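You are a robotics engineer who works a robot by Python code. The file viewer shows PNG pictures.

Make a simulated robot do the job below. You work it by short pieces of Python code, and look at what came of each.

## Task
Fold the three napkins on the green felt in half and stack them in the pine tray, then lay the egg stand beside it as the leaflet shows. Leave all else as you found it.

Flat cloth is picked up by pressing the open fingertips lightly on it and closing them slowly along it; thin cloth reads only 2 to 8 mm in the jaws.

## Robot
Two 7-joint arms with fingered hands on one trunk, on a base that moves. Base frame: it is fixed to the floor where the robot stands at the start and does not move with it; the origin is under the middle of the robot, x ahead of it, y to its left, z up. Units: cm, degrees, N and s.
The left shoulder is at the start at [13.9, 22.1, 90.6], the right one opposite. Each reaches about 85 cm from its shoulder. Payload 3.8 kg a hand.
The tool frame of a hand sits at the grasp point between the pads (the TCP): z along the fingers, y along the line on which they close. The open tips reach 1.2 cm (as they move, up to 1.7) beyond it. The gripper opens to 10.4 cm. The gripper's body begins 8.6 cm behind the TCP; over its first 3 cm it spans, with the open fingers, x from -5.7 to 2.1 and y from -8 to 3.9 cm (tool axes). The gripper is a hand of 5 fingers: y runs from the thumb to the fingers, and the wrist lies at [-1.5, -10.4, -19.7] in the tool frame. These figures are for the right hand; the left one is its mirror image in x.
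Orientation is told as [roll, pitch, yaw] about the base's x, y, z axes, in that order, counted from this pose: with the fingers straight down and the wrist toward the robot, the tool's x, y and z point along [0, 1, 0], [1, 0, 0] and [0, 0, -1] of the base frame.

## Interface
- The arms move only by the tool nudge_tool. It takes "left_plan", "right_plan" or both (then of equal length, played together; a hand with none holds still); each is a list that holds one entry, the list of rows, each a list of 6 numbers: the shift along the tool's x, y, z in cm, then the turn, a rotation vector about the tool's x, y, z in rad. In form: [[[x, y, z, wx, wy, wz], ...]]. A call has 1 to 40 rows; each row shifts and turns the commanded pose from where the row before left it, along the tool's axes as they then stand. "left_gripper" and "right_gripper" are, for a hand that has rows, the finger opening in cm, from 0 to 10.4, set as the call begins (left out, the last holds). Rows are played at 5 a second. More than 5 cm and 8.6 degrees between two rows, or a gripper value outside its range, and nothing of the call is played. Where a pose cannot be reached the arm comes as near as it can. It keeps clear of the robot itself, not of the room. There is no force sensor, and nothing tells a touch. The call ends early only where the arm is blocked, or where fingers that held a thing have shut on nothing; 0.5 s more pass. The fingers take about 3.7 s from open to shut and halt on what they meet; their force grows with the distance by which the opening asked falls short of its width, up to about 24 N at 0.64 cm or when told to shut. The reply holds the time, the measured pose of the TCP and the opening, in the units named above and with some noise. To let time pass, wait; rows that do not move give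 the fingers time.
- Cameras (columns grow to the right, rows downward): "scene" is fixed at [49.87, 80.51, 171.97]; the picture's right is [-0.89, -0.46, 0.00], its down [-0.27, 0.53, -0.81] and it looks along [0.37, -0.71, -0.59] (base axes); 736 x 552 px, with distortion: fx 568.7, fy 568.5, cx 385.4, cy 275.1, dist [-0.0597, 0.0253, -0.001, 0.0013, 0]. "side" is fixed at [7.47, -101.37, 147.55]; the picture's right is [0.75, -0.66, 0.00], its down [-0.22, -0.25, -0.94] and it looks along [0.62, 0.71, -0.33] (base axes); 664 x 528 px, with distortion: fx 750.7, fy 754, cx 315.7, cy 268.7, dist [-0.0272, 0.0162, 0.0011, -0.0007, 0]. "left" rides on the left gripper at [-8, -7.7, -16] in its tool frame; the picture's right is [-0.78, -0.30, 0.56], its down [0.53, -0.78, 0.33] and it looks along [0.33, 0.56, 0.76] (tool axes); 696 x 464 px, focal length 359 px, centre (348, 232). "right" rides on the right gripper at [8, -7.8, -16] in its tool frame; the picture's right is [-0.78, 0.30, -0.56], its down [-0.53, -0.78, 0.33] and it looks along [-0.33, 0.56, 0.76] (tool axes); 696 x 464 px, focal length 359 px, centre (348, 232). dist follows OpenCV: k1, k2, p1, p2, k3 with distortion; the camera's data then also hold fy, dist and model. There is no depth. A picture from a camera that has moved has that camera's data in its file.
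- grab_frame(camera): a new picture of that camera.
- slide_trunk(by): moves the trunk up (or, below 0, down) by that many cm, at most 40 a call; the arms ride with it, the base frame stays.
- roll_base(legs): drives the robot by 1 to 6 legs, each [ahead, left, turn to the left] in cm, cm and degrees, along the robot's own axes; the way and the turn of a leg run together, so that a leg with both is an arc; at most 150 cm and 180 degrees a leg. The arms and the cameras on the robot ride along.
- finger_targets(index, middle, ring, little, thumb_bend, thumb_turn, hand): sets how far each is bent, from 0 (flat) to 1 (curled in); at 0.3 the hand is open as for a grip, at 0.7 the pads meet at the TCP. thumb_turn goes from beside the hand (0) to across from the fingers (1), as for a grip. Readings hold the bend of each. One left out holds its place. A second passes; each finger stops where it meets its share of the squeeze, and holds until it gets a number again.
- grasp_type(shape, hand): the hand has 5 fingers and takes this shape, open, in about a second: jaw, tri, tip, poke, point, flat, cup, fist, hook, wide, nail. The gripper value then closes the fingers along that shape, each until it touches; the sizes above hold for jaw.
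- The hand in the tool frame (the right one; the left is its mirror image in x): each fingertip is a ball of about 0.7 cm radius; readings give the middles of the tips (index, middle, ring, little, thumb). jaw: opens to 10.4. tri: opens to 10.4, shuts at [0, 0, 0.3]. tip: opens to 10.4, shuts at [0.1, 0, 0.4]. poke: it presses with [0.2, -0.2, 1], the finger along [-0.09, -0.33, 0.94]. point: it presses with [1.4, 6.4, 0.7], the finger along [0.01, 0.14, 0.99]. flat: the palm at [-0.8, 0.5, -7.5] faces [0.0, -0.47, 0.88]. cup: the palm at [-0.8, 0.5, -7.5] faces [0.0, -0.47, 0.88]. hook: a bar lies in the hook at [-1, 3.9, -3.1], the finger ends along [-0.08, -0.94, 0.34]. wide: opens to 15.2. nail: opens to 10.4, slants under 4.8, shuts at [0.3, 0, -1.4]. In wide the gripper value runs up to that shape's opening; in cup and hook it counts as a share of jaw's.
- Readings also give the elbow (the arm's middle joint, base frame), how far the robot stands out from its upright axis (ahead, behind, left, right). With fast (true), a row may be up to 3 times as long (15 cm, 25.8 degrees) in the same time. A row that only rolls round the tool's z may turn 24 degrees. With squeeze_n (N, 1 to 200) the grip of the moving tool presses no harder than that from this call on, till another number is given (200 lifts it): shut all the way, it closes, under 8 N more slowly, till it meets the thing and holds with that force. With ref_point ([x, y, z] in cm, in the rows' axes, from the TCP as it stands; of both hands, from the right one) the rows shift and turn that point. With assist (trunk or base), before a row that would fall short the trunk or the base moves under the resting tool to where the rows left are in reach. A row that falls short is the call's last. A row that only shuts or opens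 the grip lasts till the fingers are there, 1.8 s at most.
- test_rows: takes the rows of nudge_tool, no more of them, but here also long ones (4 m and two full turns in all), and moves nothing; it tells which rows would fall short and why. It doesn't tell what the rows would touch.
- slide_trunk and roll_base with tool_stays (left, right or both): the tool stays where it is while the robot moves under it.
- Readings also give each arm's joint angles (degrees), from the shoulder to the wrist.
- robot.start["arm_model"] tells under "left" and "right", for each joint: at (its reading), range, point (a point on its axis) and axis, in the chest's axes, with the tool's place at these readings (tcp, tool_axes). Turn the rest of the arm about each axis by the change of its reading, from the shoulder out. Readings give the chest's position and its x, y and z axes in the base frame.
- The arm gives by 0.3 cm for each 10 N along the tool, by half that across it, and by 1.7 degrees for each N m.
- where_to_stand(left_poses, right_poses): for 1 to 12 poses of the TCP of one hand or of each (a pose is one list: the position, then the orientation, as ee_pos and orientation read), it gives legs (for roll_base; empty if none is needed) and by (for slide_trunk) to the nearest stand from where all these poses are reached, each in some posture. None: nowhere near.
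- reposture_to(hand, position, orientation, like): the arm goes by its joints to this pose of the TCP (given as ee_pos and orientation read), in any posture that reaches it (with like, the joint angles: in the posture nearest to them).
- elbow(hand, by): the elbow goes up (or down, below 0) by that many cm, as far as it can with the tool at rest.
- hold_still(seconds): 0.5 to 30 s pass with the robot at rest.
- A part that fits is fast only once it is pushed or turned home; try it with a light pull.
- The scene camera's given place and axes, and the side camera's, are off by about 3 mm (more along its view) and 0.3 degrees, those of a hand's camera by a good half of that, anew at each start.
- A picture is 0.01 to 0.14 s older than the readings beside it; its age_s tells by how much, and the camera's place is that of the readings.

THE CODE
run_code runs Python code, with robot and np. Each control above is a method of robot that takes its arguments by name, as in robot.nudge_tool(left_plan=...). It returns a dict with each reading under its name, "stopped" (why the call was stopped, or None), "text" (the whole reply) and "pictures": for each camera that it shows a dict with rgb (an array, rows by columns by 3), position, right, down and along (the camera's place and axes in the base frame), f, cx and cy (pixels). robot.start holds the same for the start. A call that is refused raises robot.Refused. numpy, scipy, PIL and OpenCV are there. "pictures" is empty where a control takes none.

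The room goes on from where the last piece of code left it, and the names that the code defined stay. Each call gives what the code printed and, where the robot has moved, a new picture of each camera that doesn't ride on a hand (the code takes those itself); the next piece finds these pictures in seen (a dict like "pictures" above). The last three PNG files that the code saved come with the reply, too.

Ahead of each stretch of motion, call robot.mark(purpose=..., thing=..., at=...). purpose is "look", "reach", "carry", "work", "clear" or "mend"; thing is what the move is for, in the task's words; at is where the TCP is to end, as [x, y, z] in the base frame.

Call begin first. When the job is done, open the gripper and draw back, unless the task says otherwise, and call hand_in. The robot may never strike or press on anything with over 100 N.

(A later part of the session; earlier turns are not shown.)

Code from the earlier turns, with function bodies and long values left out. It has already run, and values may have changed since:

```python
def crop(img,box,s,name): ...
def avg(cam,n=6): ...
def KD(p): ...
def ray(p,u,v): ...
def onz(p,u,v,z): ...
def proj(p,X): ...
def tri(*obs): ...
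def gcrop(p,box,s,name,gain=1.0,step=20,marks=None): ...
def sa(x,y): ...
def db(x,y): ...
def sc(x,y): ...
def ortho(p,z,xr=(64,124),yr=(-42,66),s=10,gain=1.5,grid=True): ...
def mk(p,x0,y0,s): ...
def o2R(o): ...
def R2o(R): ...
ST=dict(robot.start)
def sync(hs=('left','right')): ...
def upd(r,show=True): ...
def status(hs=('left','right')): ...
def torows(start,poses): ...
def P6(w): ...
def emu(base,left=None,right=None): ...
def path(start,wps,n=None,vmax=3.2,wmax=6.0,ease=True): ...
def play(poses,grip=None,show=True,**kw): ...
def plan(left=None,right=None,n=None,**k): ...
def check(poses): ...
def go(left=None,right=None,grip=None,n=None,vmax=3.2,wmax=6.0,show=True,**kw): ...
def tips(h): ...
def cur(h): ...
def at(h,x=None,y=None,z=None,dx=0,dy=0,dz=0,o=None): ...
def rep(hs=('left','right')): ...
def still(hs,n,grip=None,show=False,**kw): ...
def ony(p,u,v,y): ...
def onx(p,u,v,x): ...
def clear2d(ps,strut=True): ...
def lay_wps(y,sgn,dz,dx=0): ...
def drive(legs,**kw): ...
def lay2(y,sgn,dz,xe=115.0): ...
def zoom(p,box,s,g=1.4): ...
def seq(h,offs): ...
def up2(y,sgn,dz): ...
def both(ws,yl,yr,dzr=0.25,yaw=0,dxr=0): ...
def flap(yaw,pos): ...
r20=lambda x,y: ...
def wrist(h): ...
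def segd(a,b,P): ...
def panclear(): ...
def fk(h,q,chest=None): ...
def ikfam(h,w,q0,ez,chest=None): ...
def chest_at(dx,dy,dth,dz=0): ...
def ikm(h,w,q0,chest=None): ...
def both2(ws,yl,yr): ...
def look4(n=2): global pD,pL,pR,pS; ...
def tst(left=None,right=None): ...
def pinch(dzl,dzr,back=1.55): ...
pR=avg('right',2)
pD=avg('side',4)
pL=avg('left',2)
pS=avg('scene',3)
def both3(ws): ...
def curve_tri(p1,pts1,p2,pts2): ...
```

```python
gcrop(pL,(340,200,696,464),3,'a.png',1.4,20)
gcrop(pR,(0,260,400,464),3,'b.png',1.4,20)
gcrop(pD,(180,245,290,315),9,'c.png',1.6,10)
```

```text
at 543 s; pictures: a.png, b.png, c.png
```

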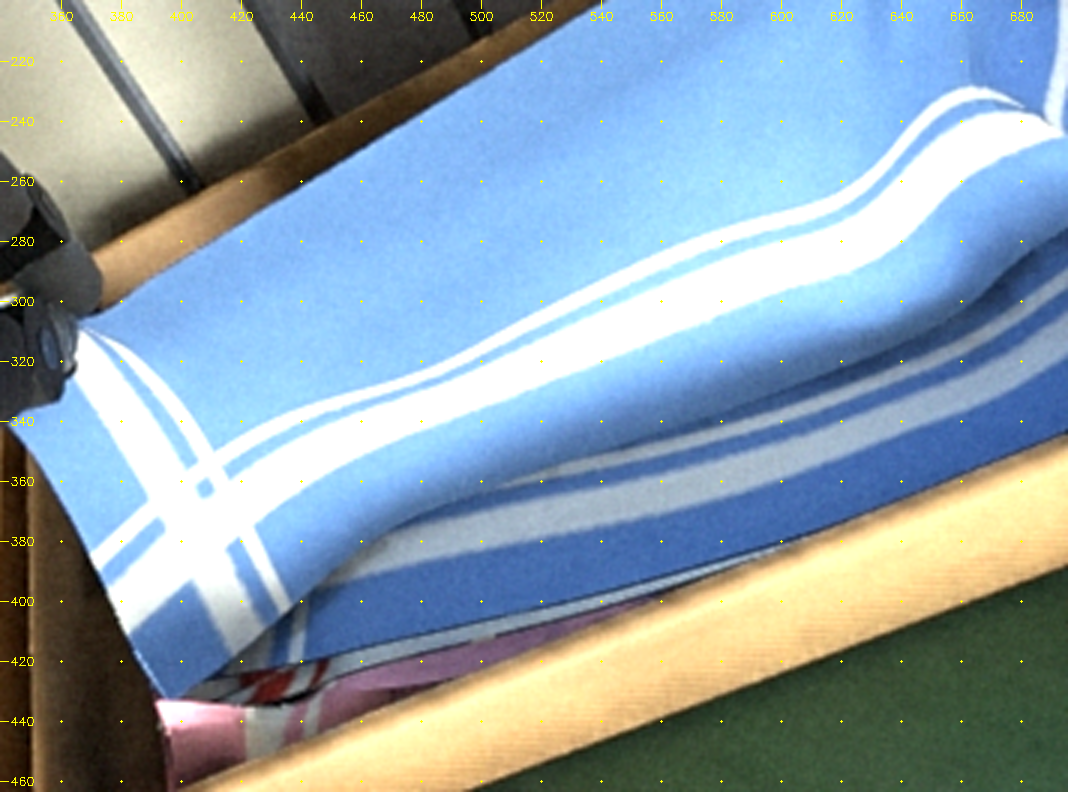

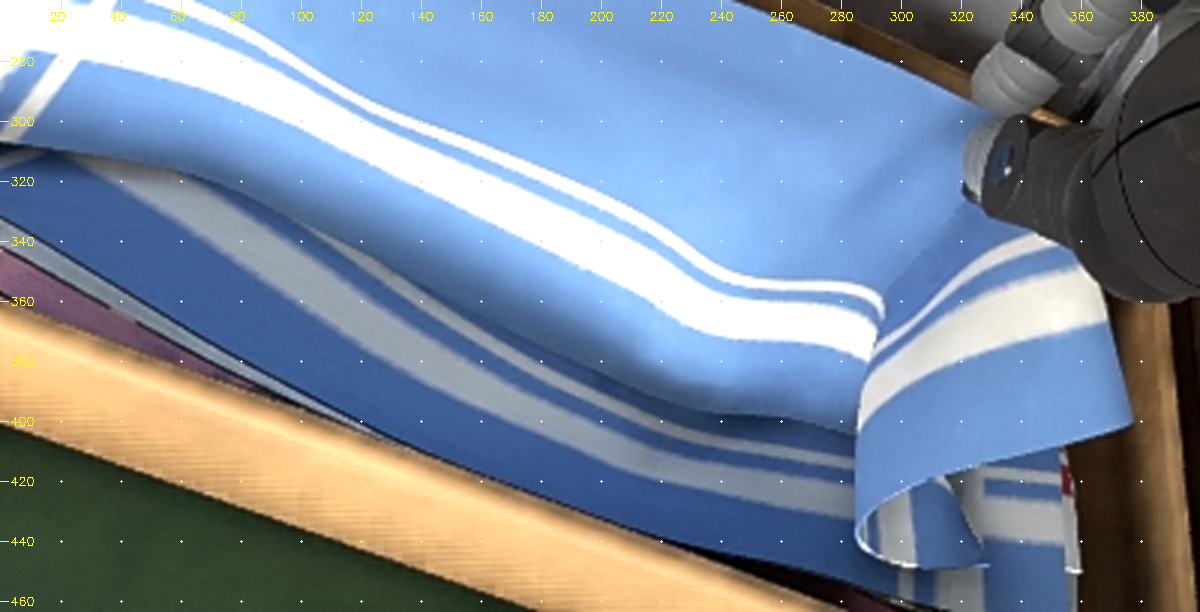

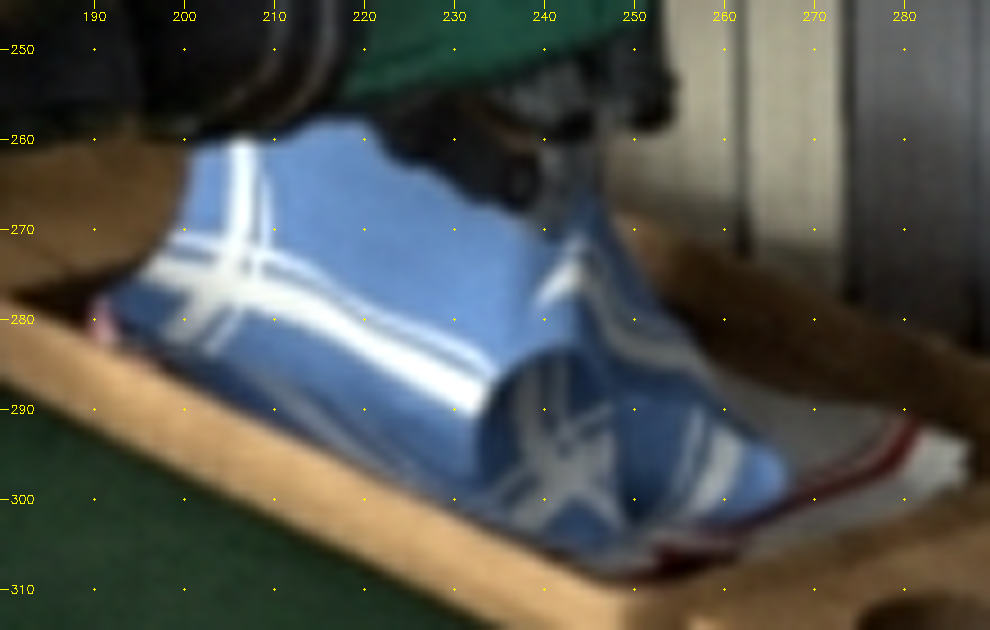

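```python
robot.mark(purpose='mend',thing='blue napkin',at=[105.5,42.5,93.8])
go(left=[[105.4,50.4,92.3,-7,-34,0],[105.6,50.4,93.4,-7,-35,0]],
   right=[[105.6,34.55,92.8,13,-34,0],[105.6,34.55,94.2,13,-35,0]],vmax=0.9)
print(tips('left')[[0,4]],tips('right')[[0,4]])
look4()
```

```text
t 544.5 stopped None base [37.82, 33.2, 13.7]
  left [105.65  50.35  93.46] [ -6.8 -35.    0. ] w 0.0 err [ 0.05 -0.05  0.06] elbow [ 61.49  76.2  105.38]
  right [105.63  34.72  94.24] [ 13.1 -35.1  -0.2] w 0.0 err [0.03 0.17 0.04] elbow [ 75.09   1.31 117.98]
[[105.85  50.1   93.37]
 [105.33  50.91  92.87]] [[106.17  34.98  94.32]
 [105.14  34.65  93.29]]
at 545 s; pictures: scene, side, d.png, s.png, lr.png
```

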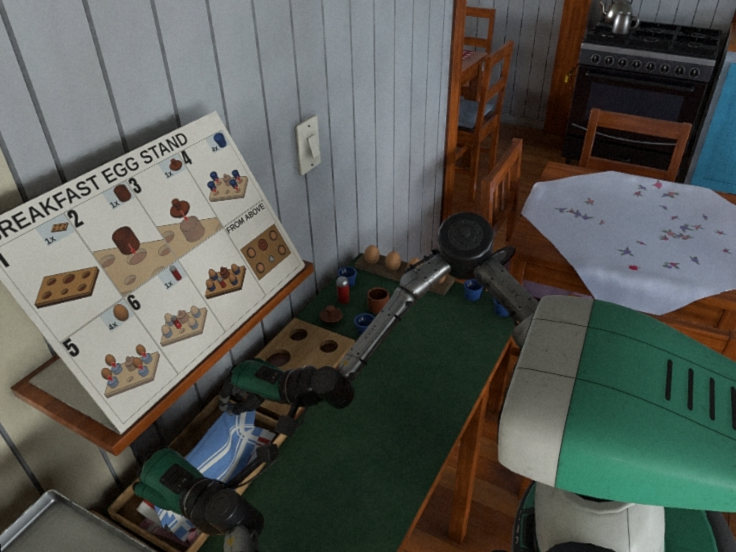

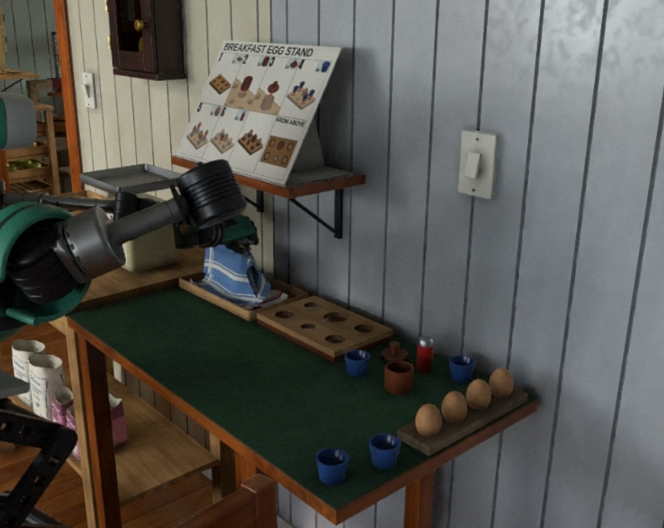

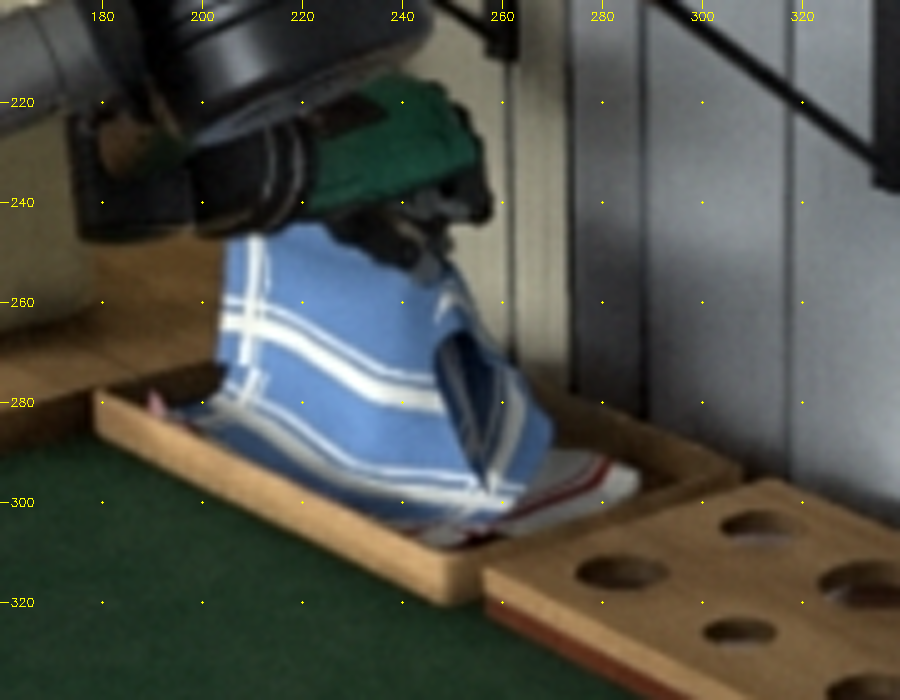

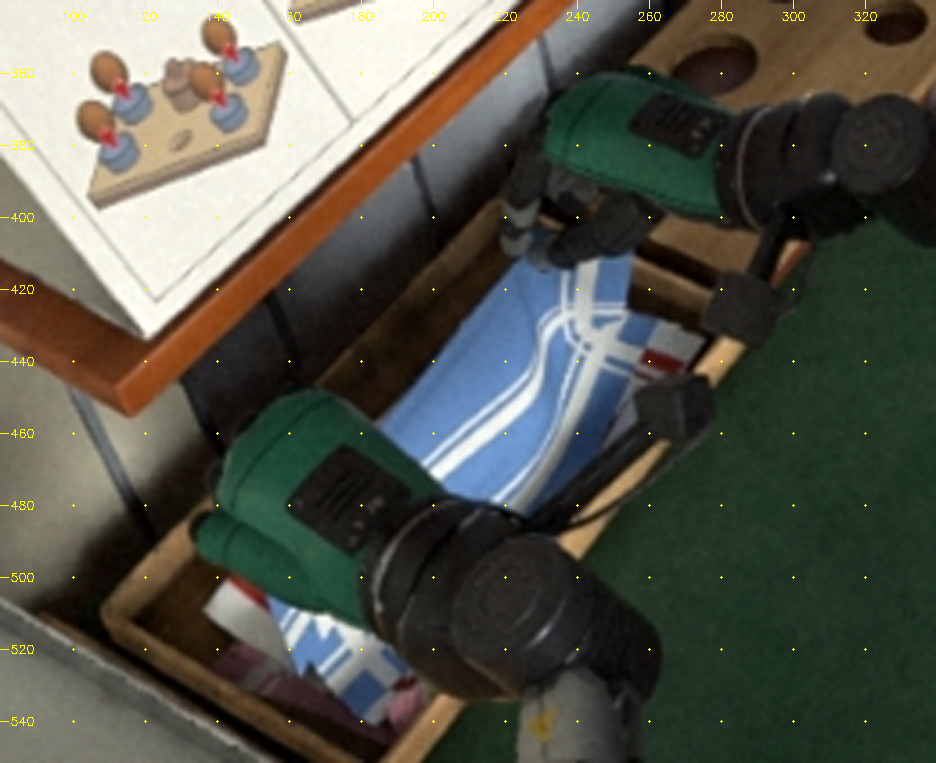

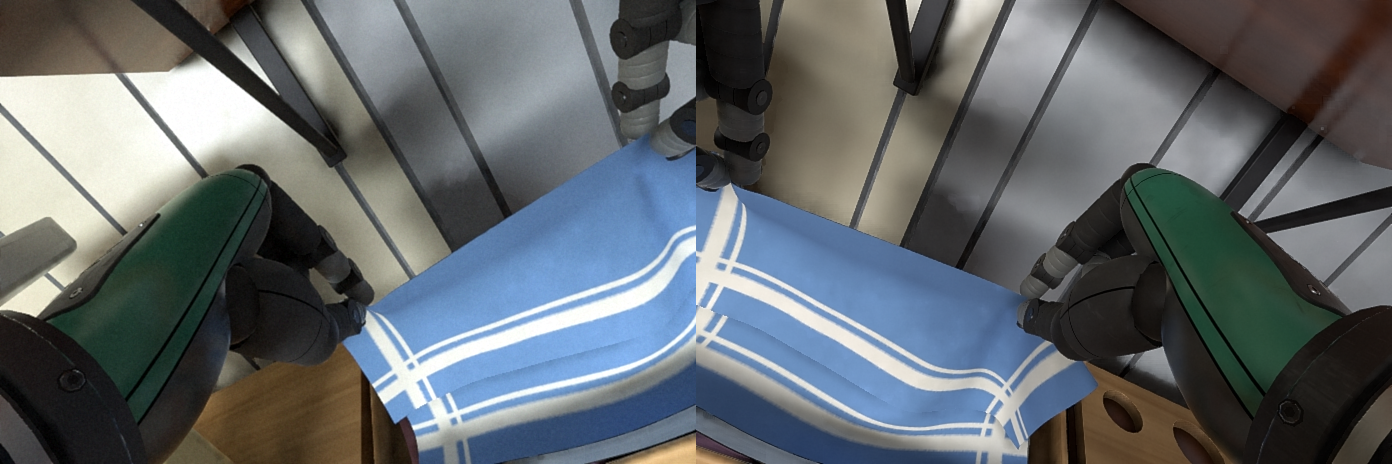

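```python
for w in [(105.6,93.5,-35),(107.8,91.8,-35),(109.6,90,-33),(111,88.2,-30),(111.5,86,-26),(113,84.2,-22)]:
    print(w, clear2d([[w[0],50.4,w[1],-7,w[2],0]]))
for u,v in [(500,459),(600,438),(690,407)]: print('longhem L',onz(pL,u,v,82.5))
print(onz(pS,259,429,82.4),onz(pS,250,447,82.4),onz(pS,185,540,82.4))
gcrop(pD,(180,245,290,315),9,'c.png',1.6,10)
```

```text
Traceback (most recent call last):
  File "code187", line 2, in <module>
    print(w, clear2d([[w[0],50.4,w[1],-7,w[2],0]]))
             ~~~~~~~^^^^^^^^^^^^^^^^^^^^^^^^^^^^^^
  File "code22", line 7, in clear2d
    for i,(p,R) in enumerate(ps):
          ^^^^^
ValueError: too many values to unpack (expected 2)
at 545 s; pictures: none, as the robot has not moved
```

```python
for w in [(105.6,93.5,-35),(107.8,91.8,-35),(109.6,90,-33),(111,88.2,-30),(111.5,86,-26),(113,84.2,-22)]:
    print(w, clear2d([(np.array([w[0],50.4,w[1]]),o2R([-7,w[2],0]))]))
for u,v in [(500,459),(600,438),(690,407)]: print('longhem L',onz(pL,u,v,82.5))
print(onz(pS,259,429,82.4),onz(pS,250,447,82.4),onz(pS,185,540,82.4))
gcrop(pD,(180,245,290,315),9,'c.png',1.6,10)
```

```text
(105.6, 93.5, -35) (np.float64(5.078415197561113), 'strut', 0)
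(107.8, 91.8, -35) (np.float64(5.090161229307151), 'strut', 0)
(109.6, 90, -33) (np.float64(5.202965607613833), 'strut', 0)
(111, 88.2, -30) (np.float64(5.464480428693528), 'strut', 0)
(111.5, 86, -26) (np.float64(6.516998977883297), 'strut', 0)
(113, 84.2, -22) (np.float64(5.131039935335494), 'wall', 0)
longhem L [102.34  48.11  82.5 ]
longhem L [101.68  43.15  82.5 ]
longhem L [101.66  39.04  82.5 ]
[104.64  28.89  82.4 ] [103.54  33.13  82.4 ] [101.43  53.07  82.4 ]
at 545 s; pictures: c.png
```

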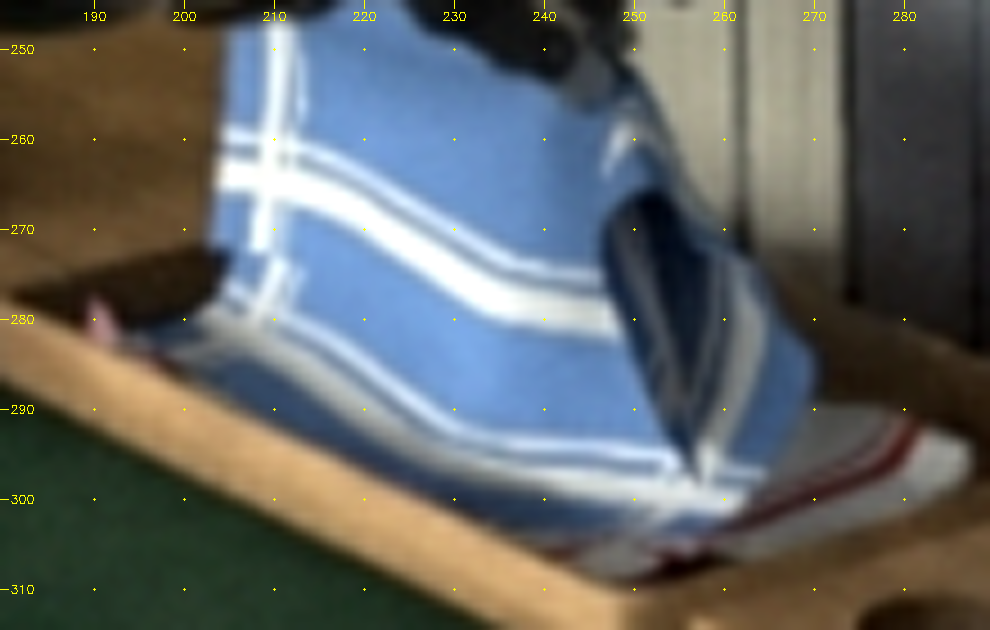

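```python
Lw=[[103.6,50.4,96.2,-7,-37,0],[100,50.4,97.8,-7,-38,0],[96.3,50.4,97.6,-7,-38,0],[95.2,50.4,96.2,-7,-38,0],[97,50.4,93.6,-7,-37,0],[100,50.4,91.9,-7,-36,0],[105,50.4,91.4,-7,-35,0]]
Rw=[[103.6,34.6,97.2,13,-37,0],[100,34.6,98.9,13,-38,0],[96.3,34.6,98.7,13,-38,0],[95.2,34.6,97.2,13,-38,0],[97,34.6,94.4,13,-37,0],[100,34.6,92.5,13,-36,0],[105,34.6,91.9,13,-35,0]]
ps=plan(left=Lw,right=Rw,vmax=1.6)
print(len(ps['left']),clear2d(ps['left']),clear2d(ps['right']))
print(check(ps))
```

```text
23 (np.float64(4.378477575278881), 'strut', 4) (np.float64(3.4756816220728064), 'shelf', 6)
True
at 545 s; pictures: scene, side
```

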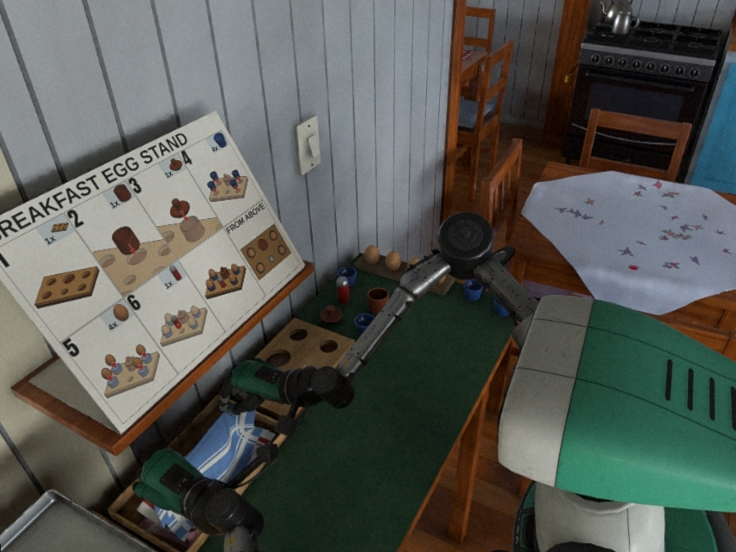

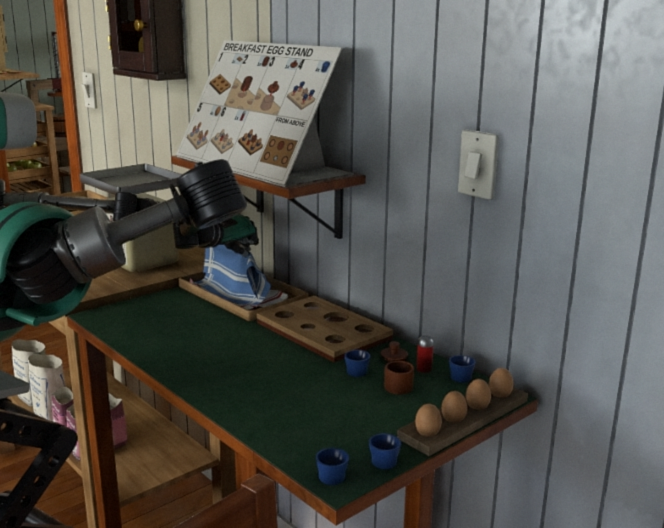

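```python
robot.mark(purpose='mend',thing='blue napkin',at=[105,42.5,91.6])
play(ps)
print(tips('left')[[0,4]],tips('right')[[0,4]])
look4()
```

```text
t 549.8 stopped None base [37.82, 33.2, 13.7]
  left [104.98  50.34  91.5 ] [ -7.1 -35.    0.1] w 0.0 err [-0.02 -0.06  0.1 ] elbow [ 61.09  76.42 104.4 ]
  right [105.    34.71  91.94] [ 13.  -35.3  -0.3] w 0.0 err [0.   0.11 0.04] elbow [ 75.61   1.88 117.31]
[[105.18  50.08  91.41]
 [104.66  50.9   90.91]] [[105.57  34.92  91.85]
 [104.45  34.64  90.97]]
at 550 s; pictures: scene, side, d.png, s.png, lr.png
```

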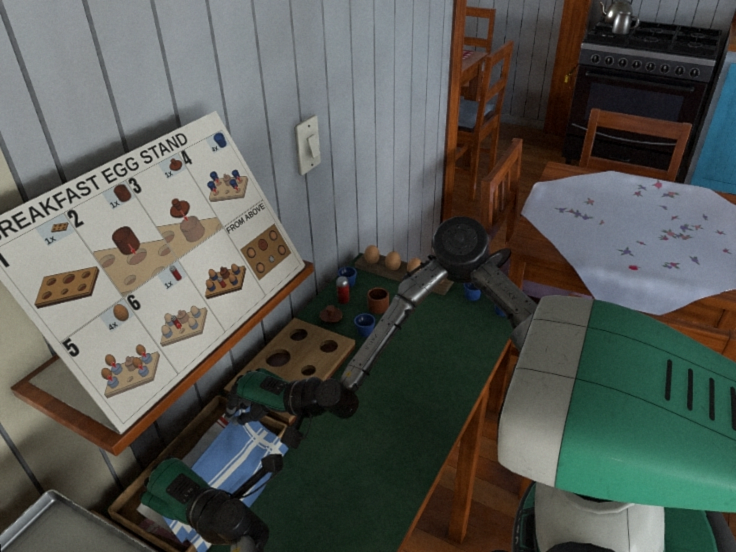

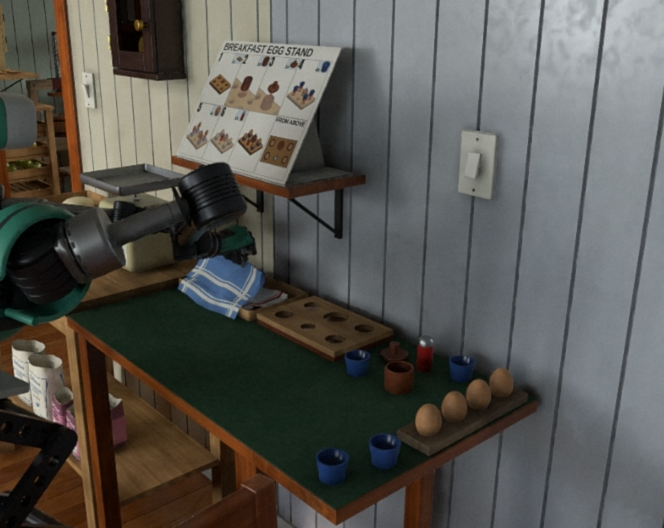

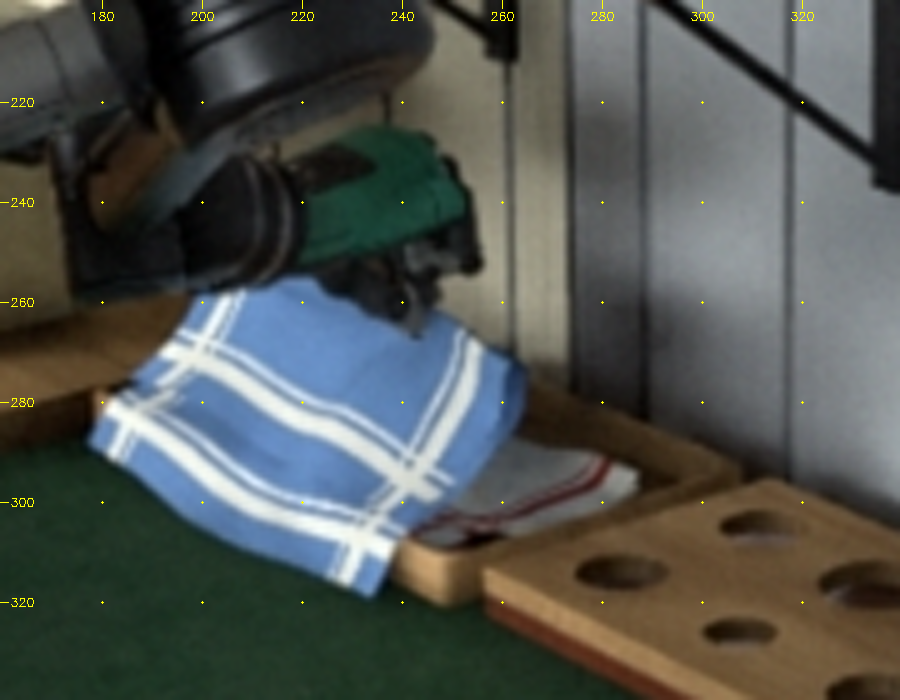

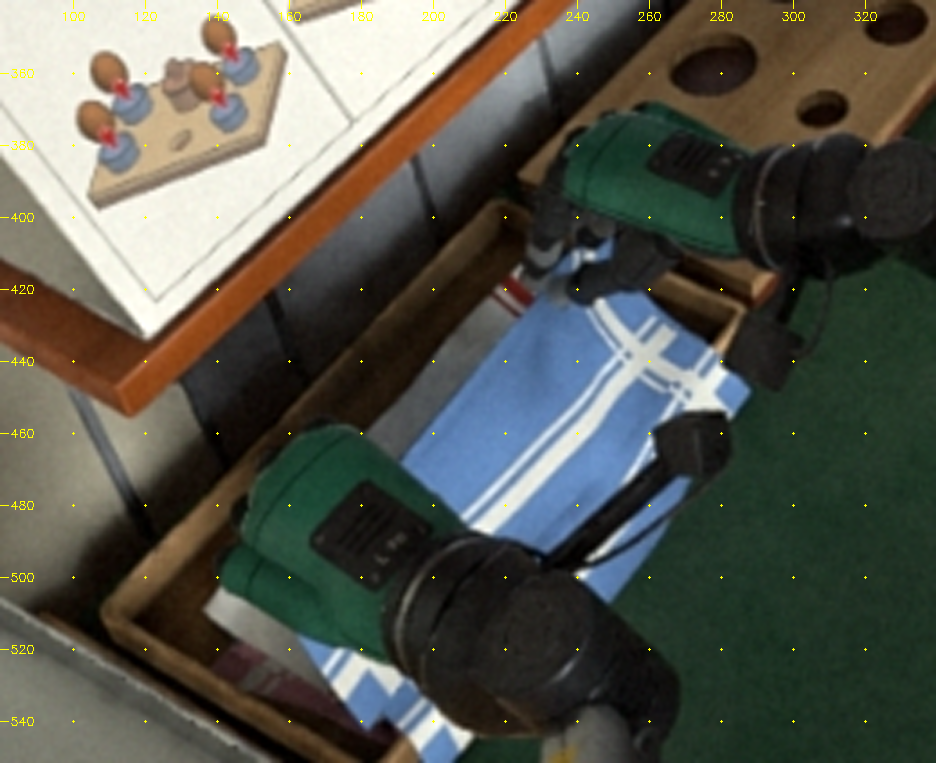

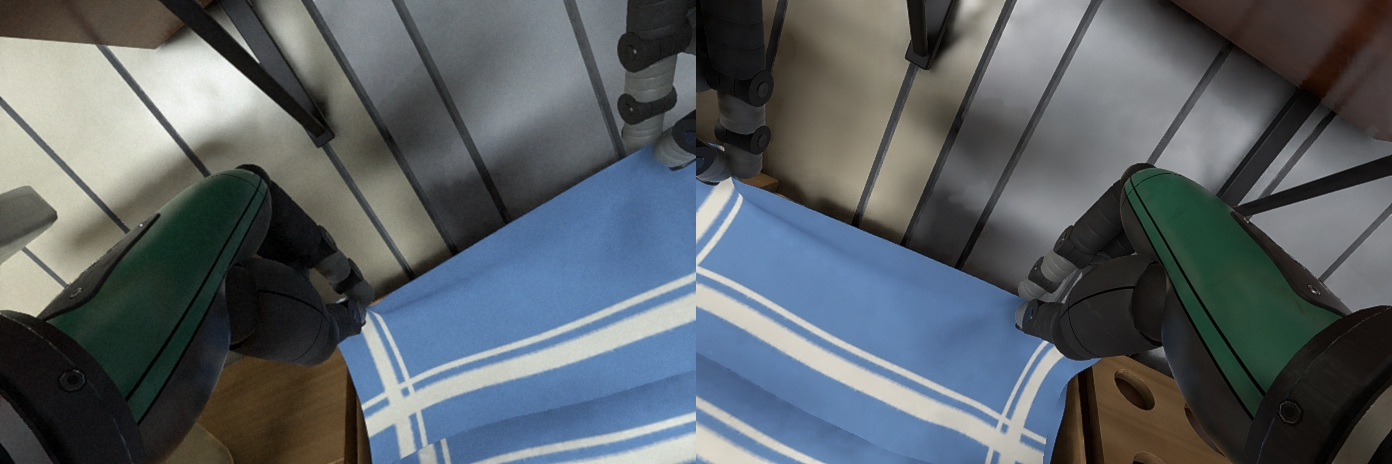

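```python
robot.mark(purpose='carry',thing='blue napkin',at=[111,42.5,84])
go(left=[[108.6,50.4,91.2,-7,-35,0]],right=[[108.9,34.6,91.7,13,-35,0]],vmax=1.0)
print(tips('left')[[0,4]],tips('right')[[0,4]])
look4()
```

```text
t 552.2 stopped None base [37.82, 33.2, 13.7]
  left [108.56  50.3   91.27] [ -7.1 -35.    0.1] w 0.0 err [-0.04 -0.1   0.07] elbow [ 63.    74.3  104.69]
  right [109.    34.74  91.75] [ 13.  -35.3  -0.3] w 0.0 err [0.1  0.14 0.05] elbow [ 76.31   3.1  116.71]
[[108.76  50.04  91.18]
 [108.24  50.86  90.68]] [[109.57  34.95  91.66]
 [108.45  34.67  90.78]]
at 552 s; pictures: scene, side, d.png, s.png, lr.png
```

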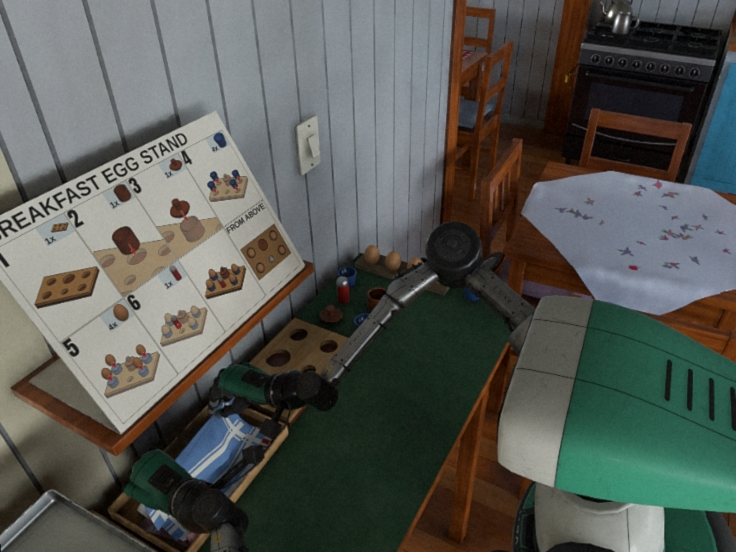

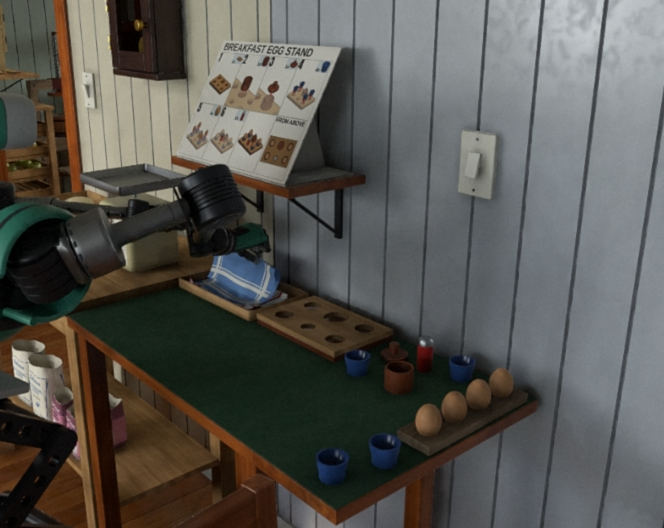

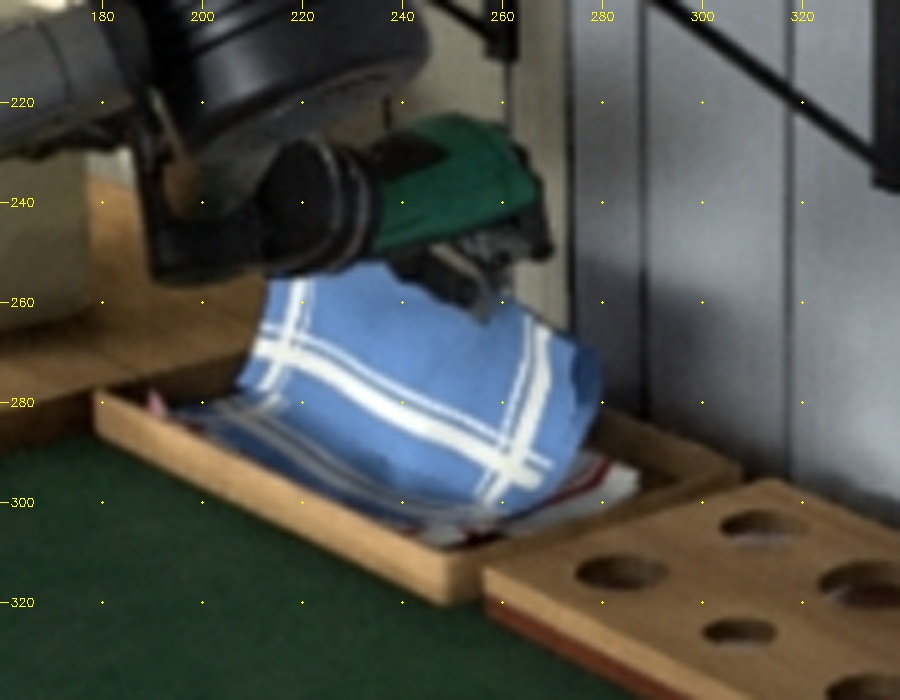

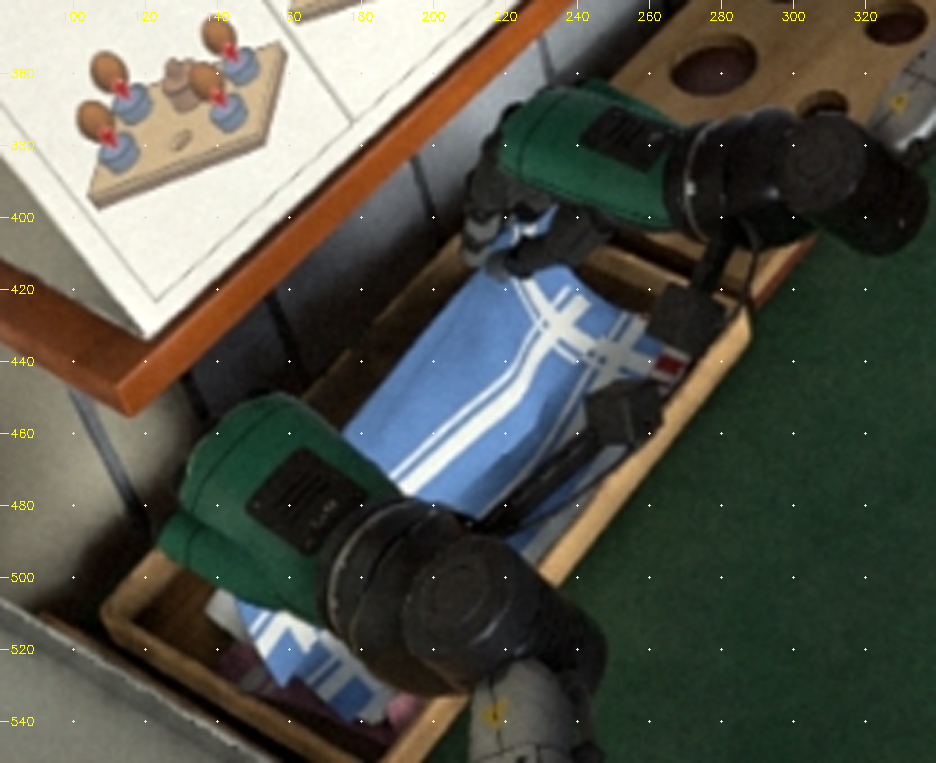

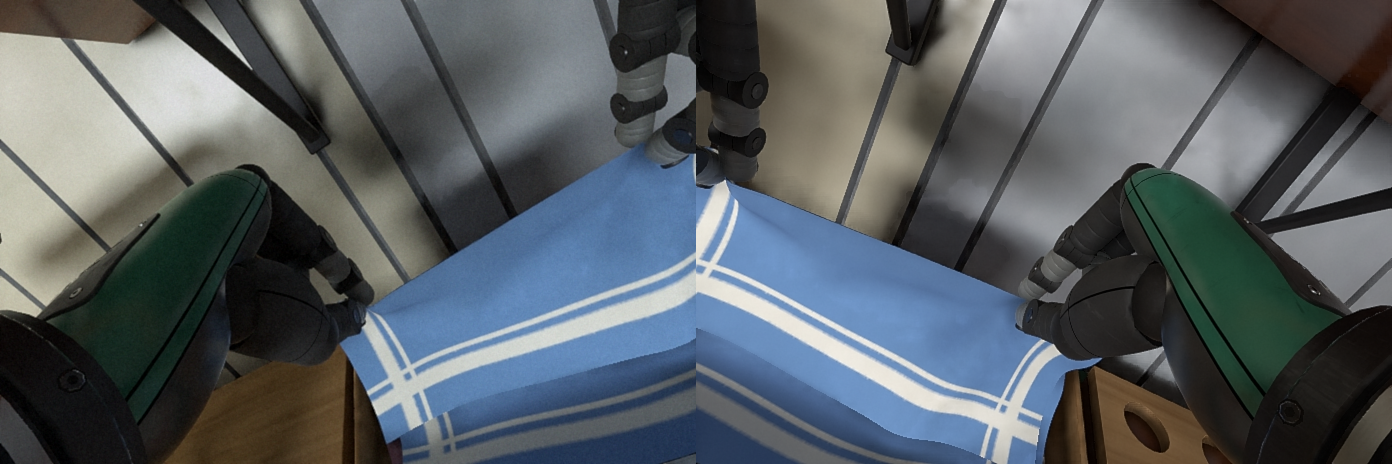

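```python
go(left=[[108.1,50.4,89.6,-7,-33,0],[106.9,50.4,87.9,-7,-31,0]],right=[[108.3,34.6,90.0,13,-33,0],[107.0,34.6,88.2,13,-31,0]],vmax=0.9)
print(tips('left')[[0,4]],tips('right')[[0,4]])
look4()
```

```text
t 554.5 stopped None base [37.82, 33.2, 13.7]
  left [106.89  50.34  88.06] [ -6.7 -31.1  -0.3] w 0.0 err [-0.01 -0.06  0.16] elbow [ 62.5   74.71 103.9 ]
  right [107.1   34.74  88.22] [ 13.1 -31.3  -0.1] w 0.0 err [0.1  0.14 0.02] elbow [ 76.58   3.31 116.11]
[[107.08  50.08  87.95]
 [106.53  50.9   87.5 ]] [[107.66  34.96  88.09]
 [106.55  34.59  87.34]]
at 556 s; pictures: scene, side, d.png, s.png, lr.png
```

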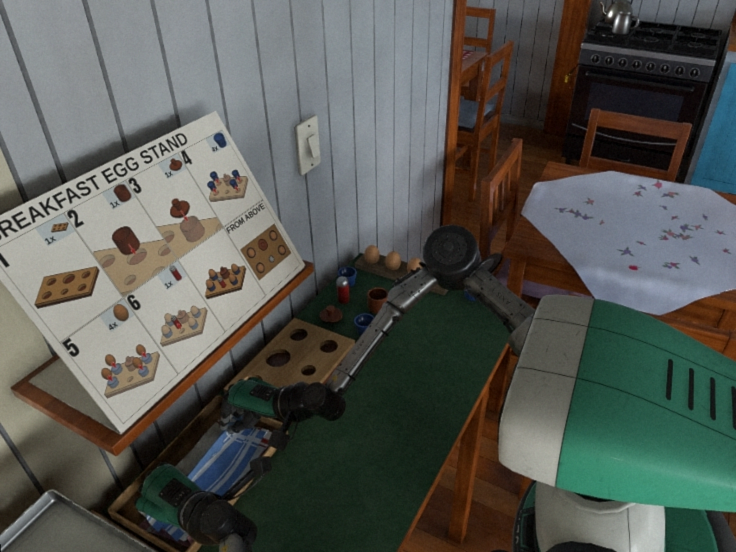

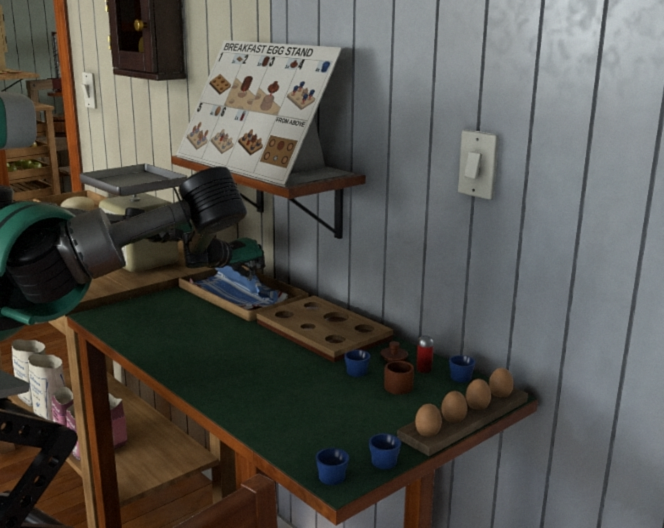

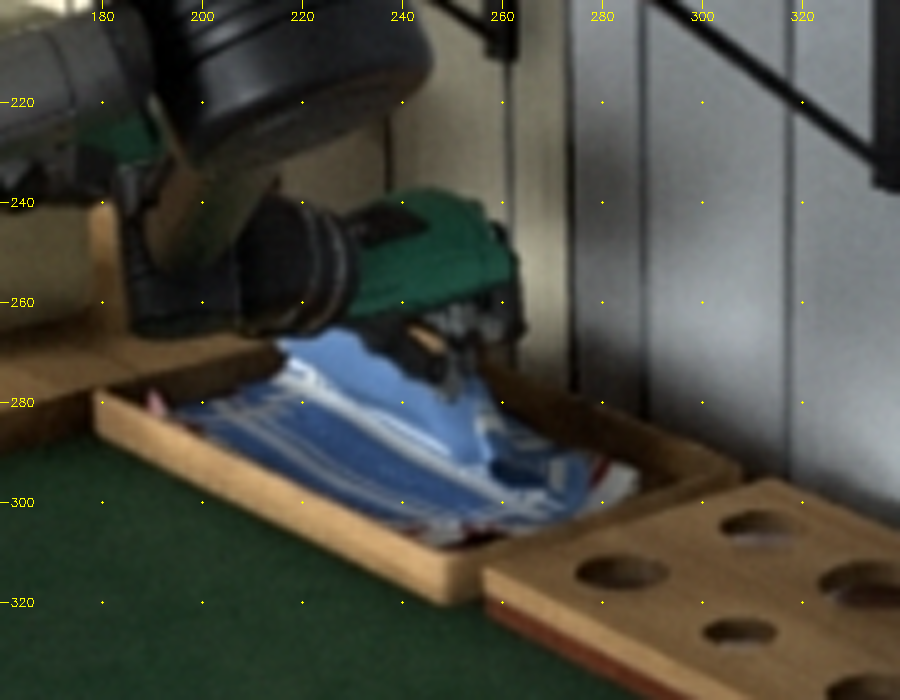

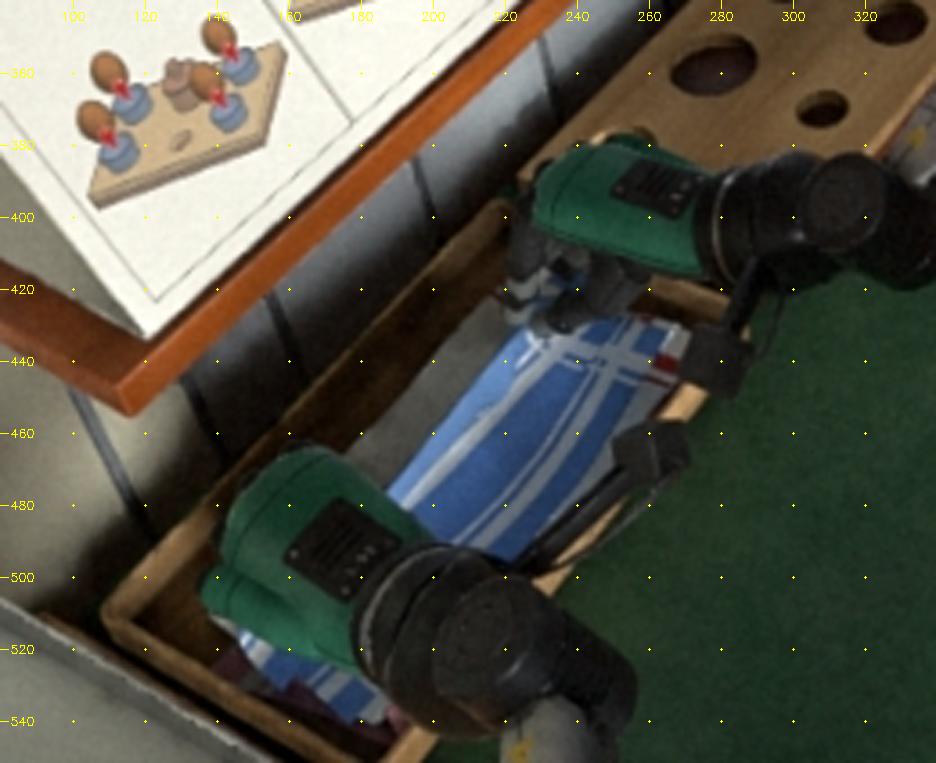

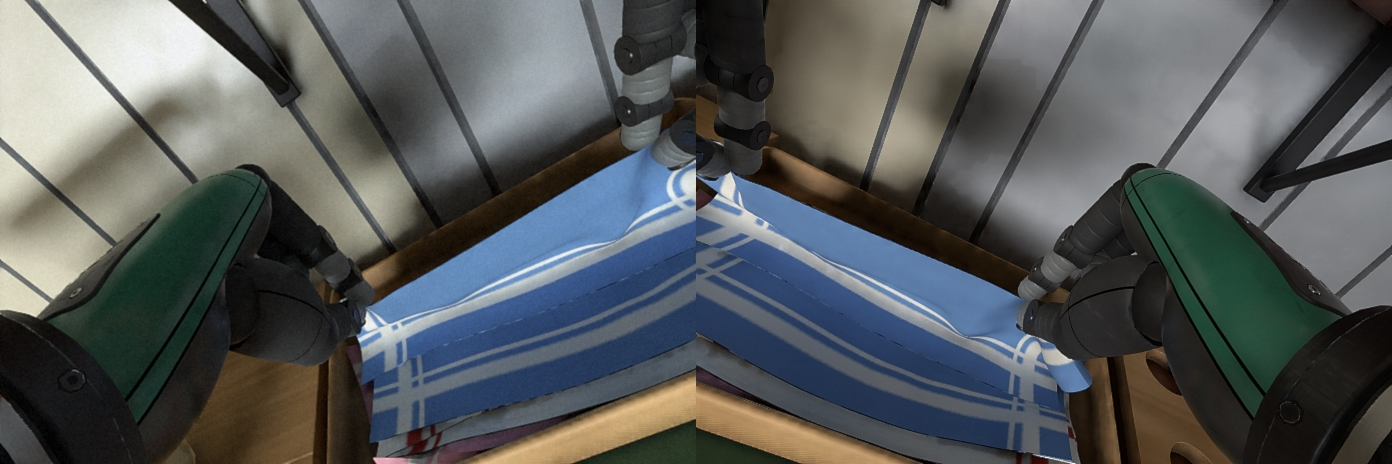

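```python
gcrop(pL,(340,130,696,464),3,'a.png',1.7,20)
gcrop(pR,(0,170,400,464),3,'b.png',1.7,20)
```

```text
at 556 s; pictures: a.png, b.png
```

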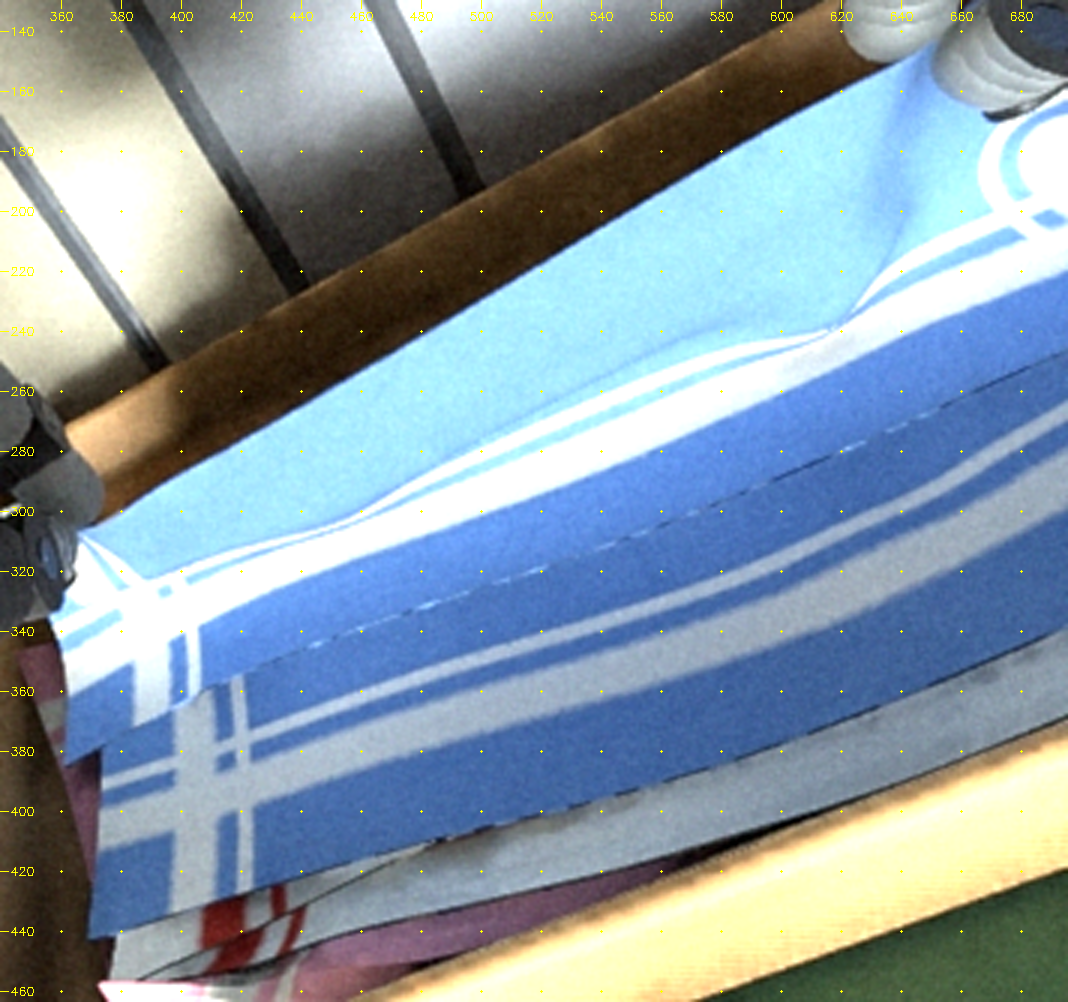

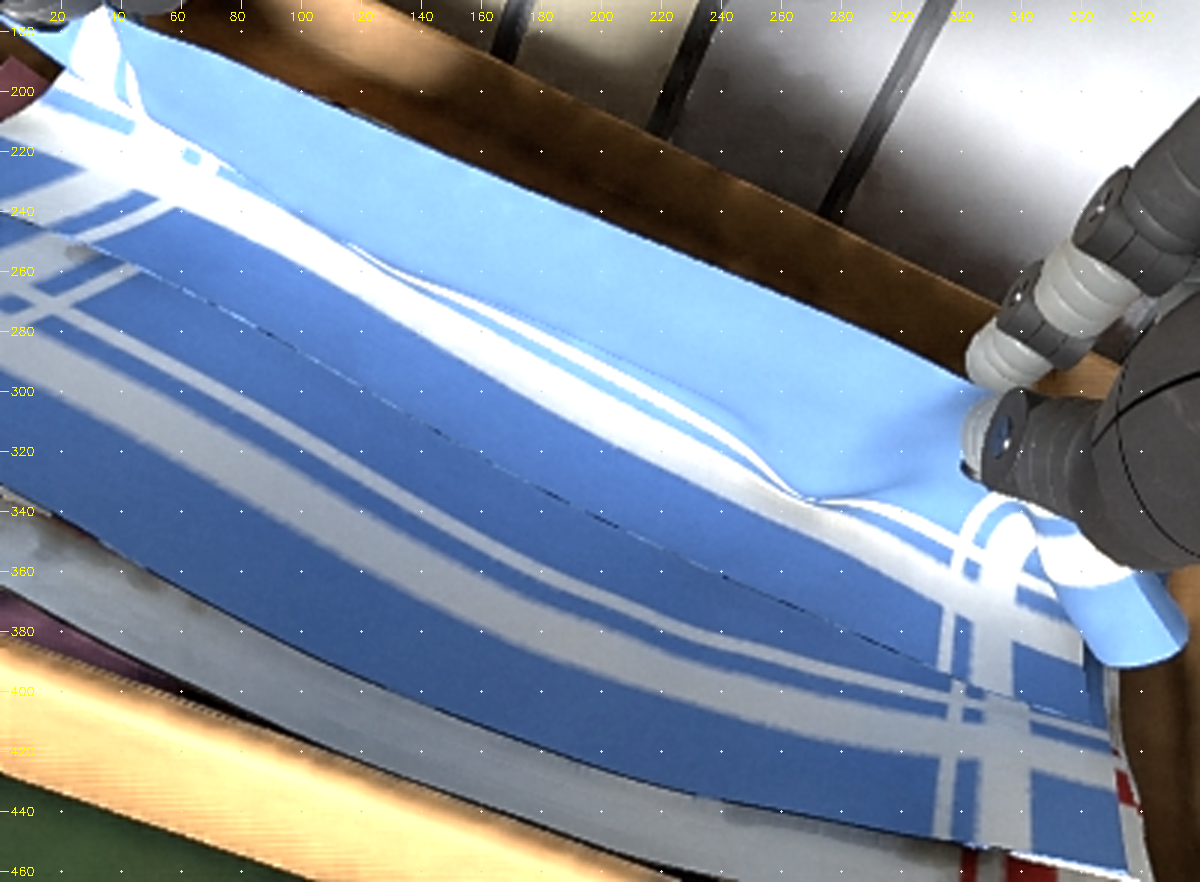

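```python
print('short hem @ left thin',tri((pL,404,363),(pR,25,249.5)))
print('long layer thin x thin left',tri((pL,419.5,377),(pR,17,272)))
print('top thin x wide-lower edge',tri((pL,402.5,336),(pR,55,237)))
print('top thin x thin right',tri((pL,678,201),(pR,318,356)))
for n,p,u,v in [('shortL corner',pL,362,384),('longL corner',pL,369,443),('short mid',pL,520,319),('long mid',pL,520,401),('short R',pR,313,395),('long R',pR,313,449),('shortR corner',pR,361,410),('longR corner',pR,374,460),('short 36',pR,240,362),('long36',pR,220,433)]:
    print(n,onz(p,u,v,82.4))
print('long hem thin left',onz(pL,421,427,82.4))
for w in [(109.2,83.4,-20),(109.2,85,-20),(104,83.4,-18),(109,86.5,-22)]:
    print(w, clear2d([(np.array([w[0],50.4,w[1]]),o2R([-7,w[2],0]))]))
print(ST['left'].keys() if 'left' in ST else ST.keys())
```

```text
short hem @ left thin (array([106.73,  50.44,  82.58]), [0.09, 0.09])
long layer thin x thin left (array([105.6 ,  49.81,  82.23]), [0.04, 0.04])
top thin x wide-lower edge (array([108.12,  49.96,  83.03]), [0.04, 0.04])
top thin x thin right (array([108.59,  33.41,  82.5 ]), [0.14, 0.14])
shortL corner [106.67  53.45  82.4 ]
longL corner [102.92  53.26  82.4 ]
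short mid [106.14  43.48  82.4 ]
long mid [102.    45.43  82.4 ]
short R [105.59  33.25  82.4 ]
long R [102.62  32.75  82.4 ]
shortR corner [105.93  30.12  82.4 ]
longR corner [103.29  29.24  82.4 ]
short 36 [105.73  37.81  82.4 ]
long36 [101.72  37.35  82.4 ]
long hem thin left [102.64  50.26  82.4 ]
(109.2, 83.4, -20) (np.float64(8.748914566667295), 'wall', 0)
(109.2, 85, -20) (np.float64(8.196334035028565), 'strut', 0)
(104, 83.4, -18) (np.float64(12.476565766029948), 'strut', 0)
(109, 86.5, -22) (np.float64(7.288445905464001), 'strut', 0)
dict_keys(['stopped', 'text', 'time_s', 'left_ee_pos', 'left_orientation', 'left_width', 'left_shape', 'left_bend', 'left_fingertips', 'left_joint angles', 'left_elbow', 'right_ee_pos', 'right_orientation', 'right_width', 'right_shape', 'right_bend', 'right_fingertips', 'right_joint angles', 'right_elbow', 'trunk travel left (down, up)', 'robot x, y, heading', 'stands out', 'chest position', 'chest axes', 'pictures', 'arm_model', "left joints allow a turn about the tool's z of", "right joints allow a turn about the tool's z of"])
at 556 s; pictures: none, as the robot has not moved
```

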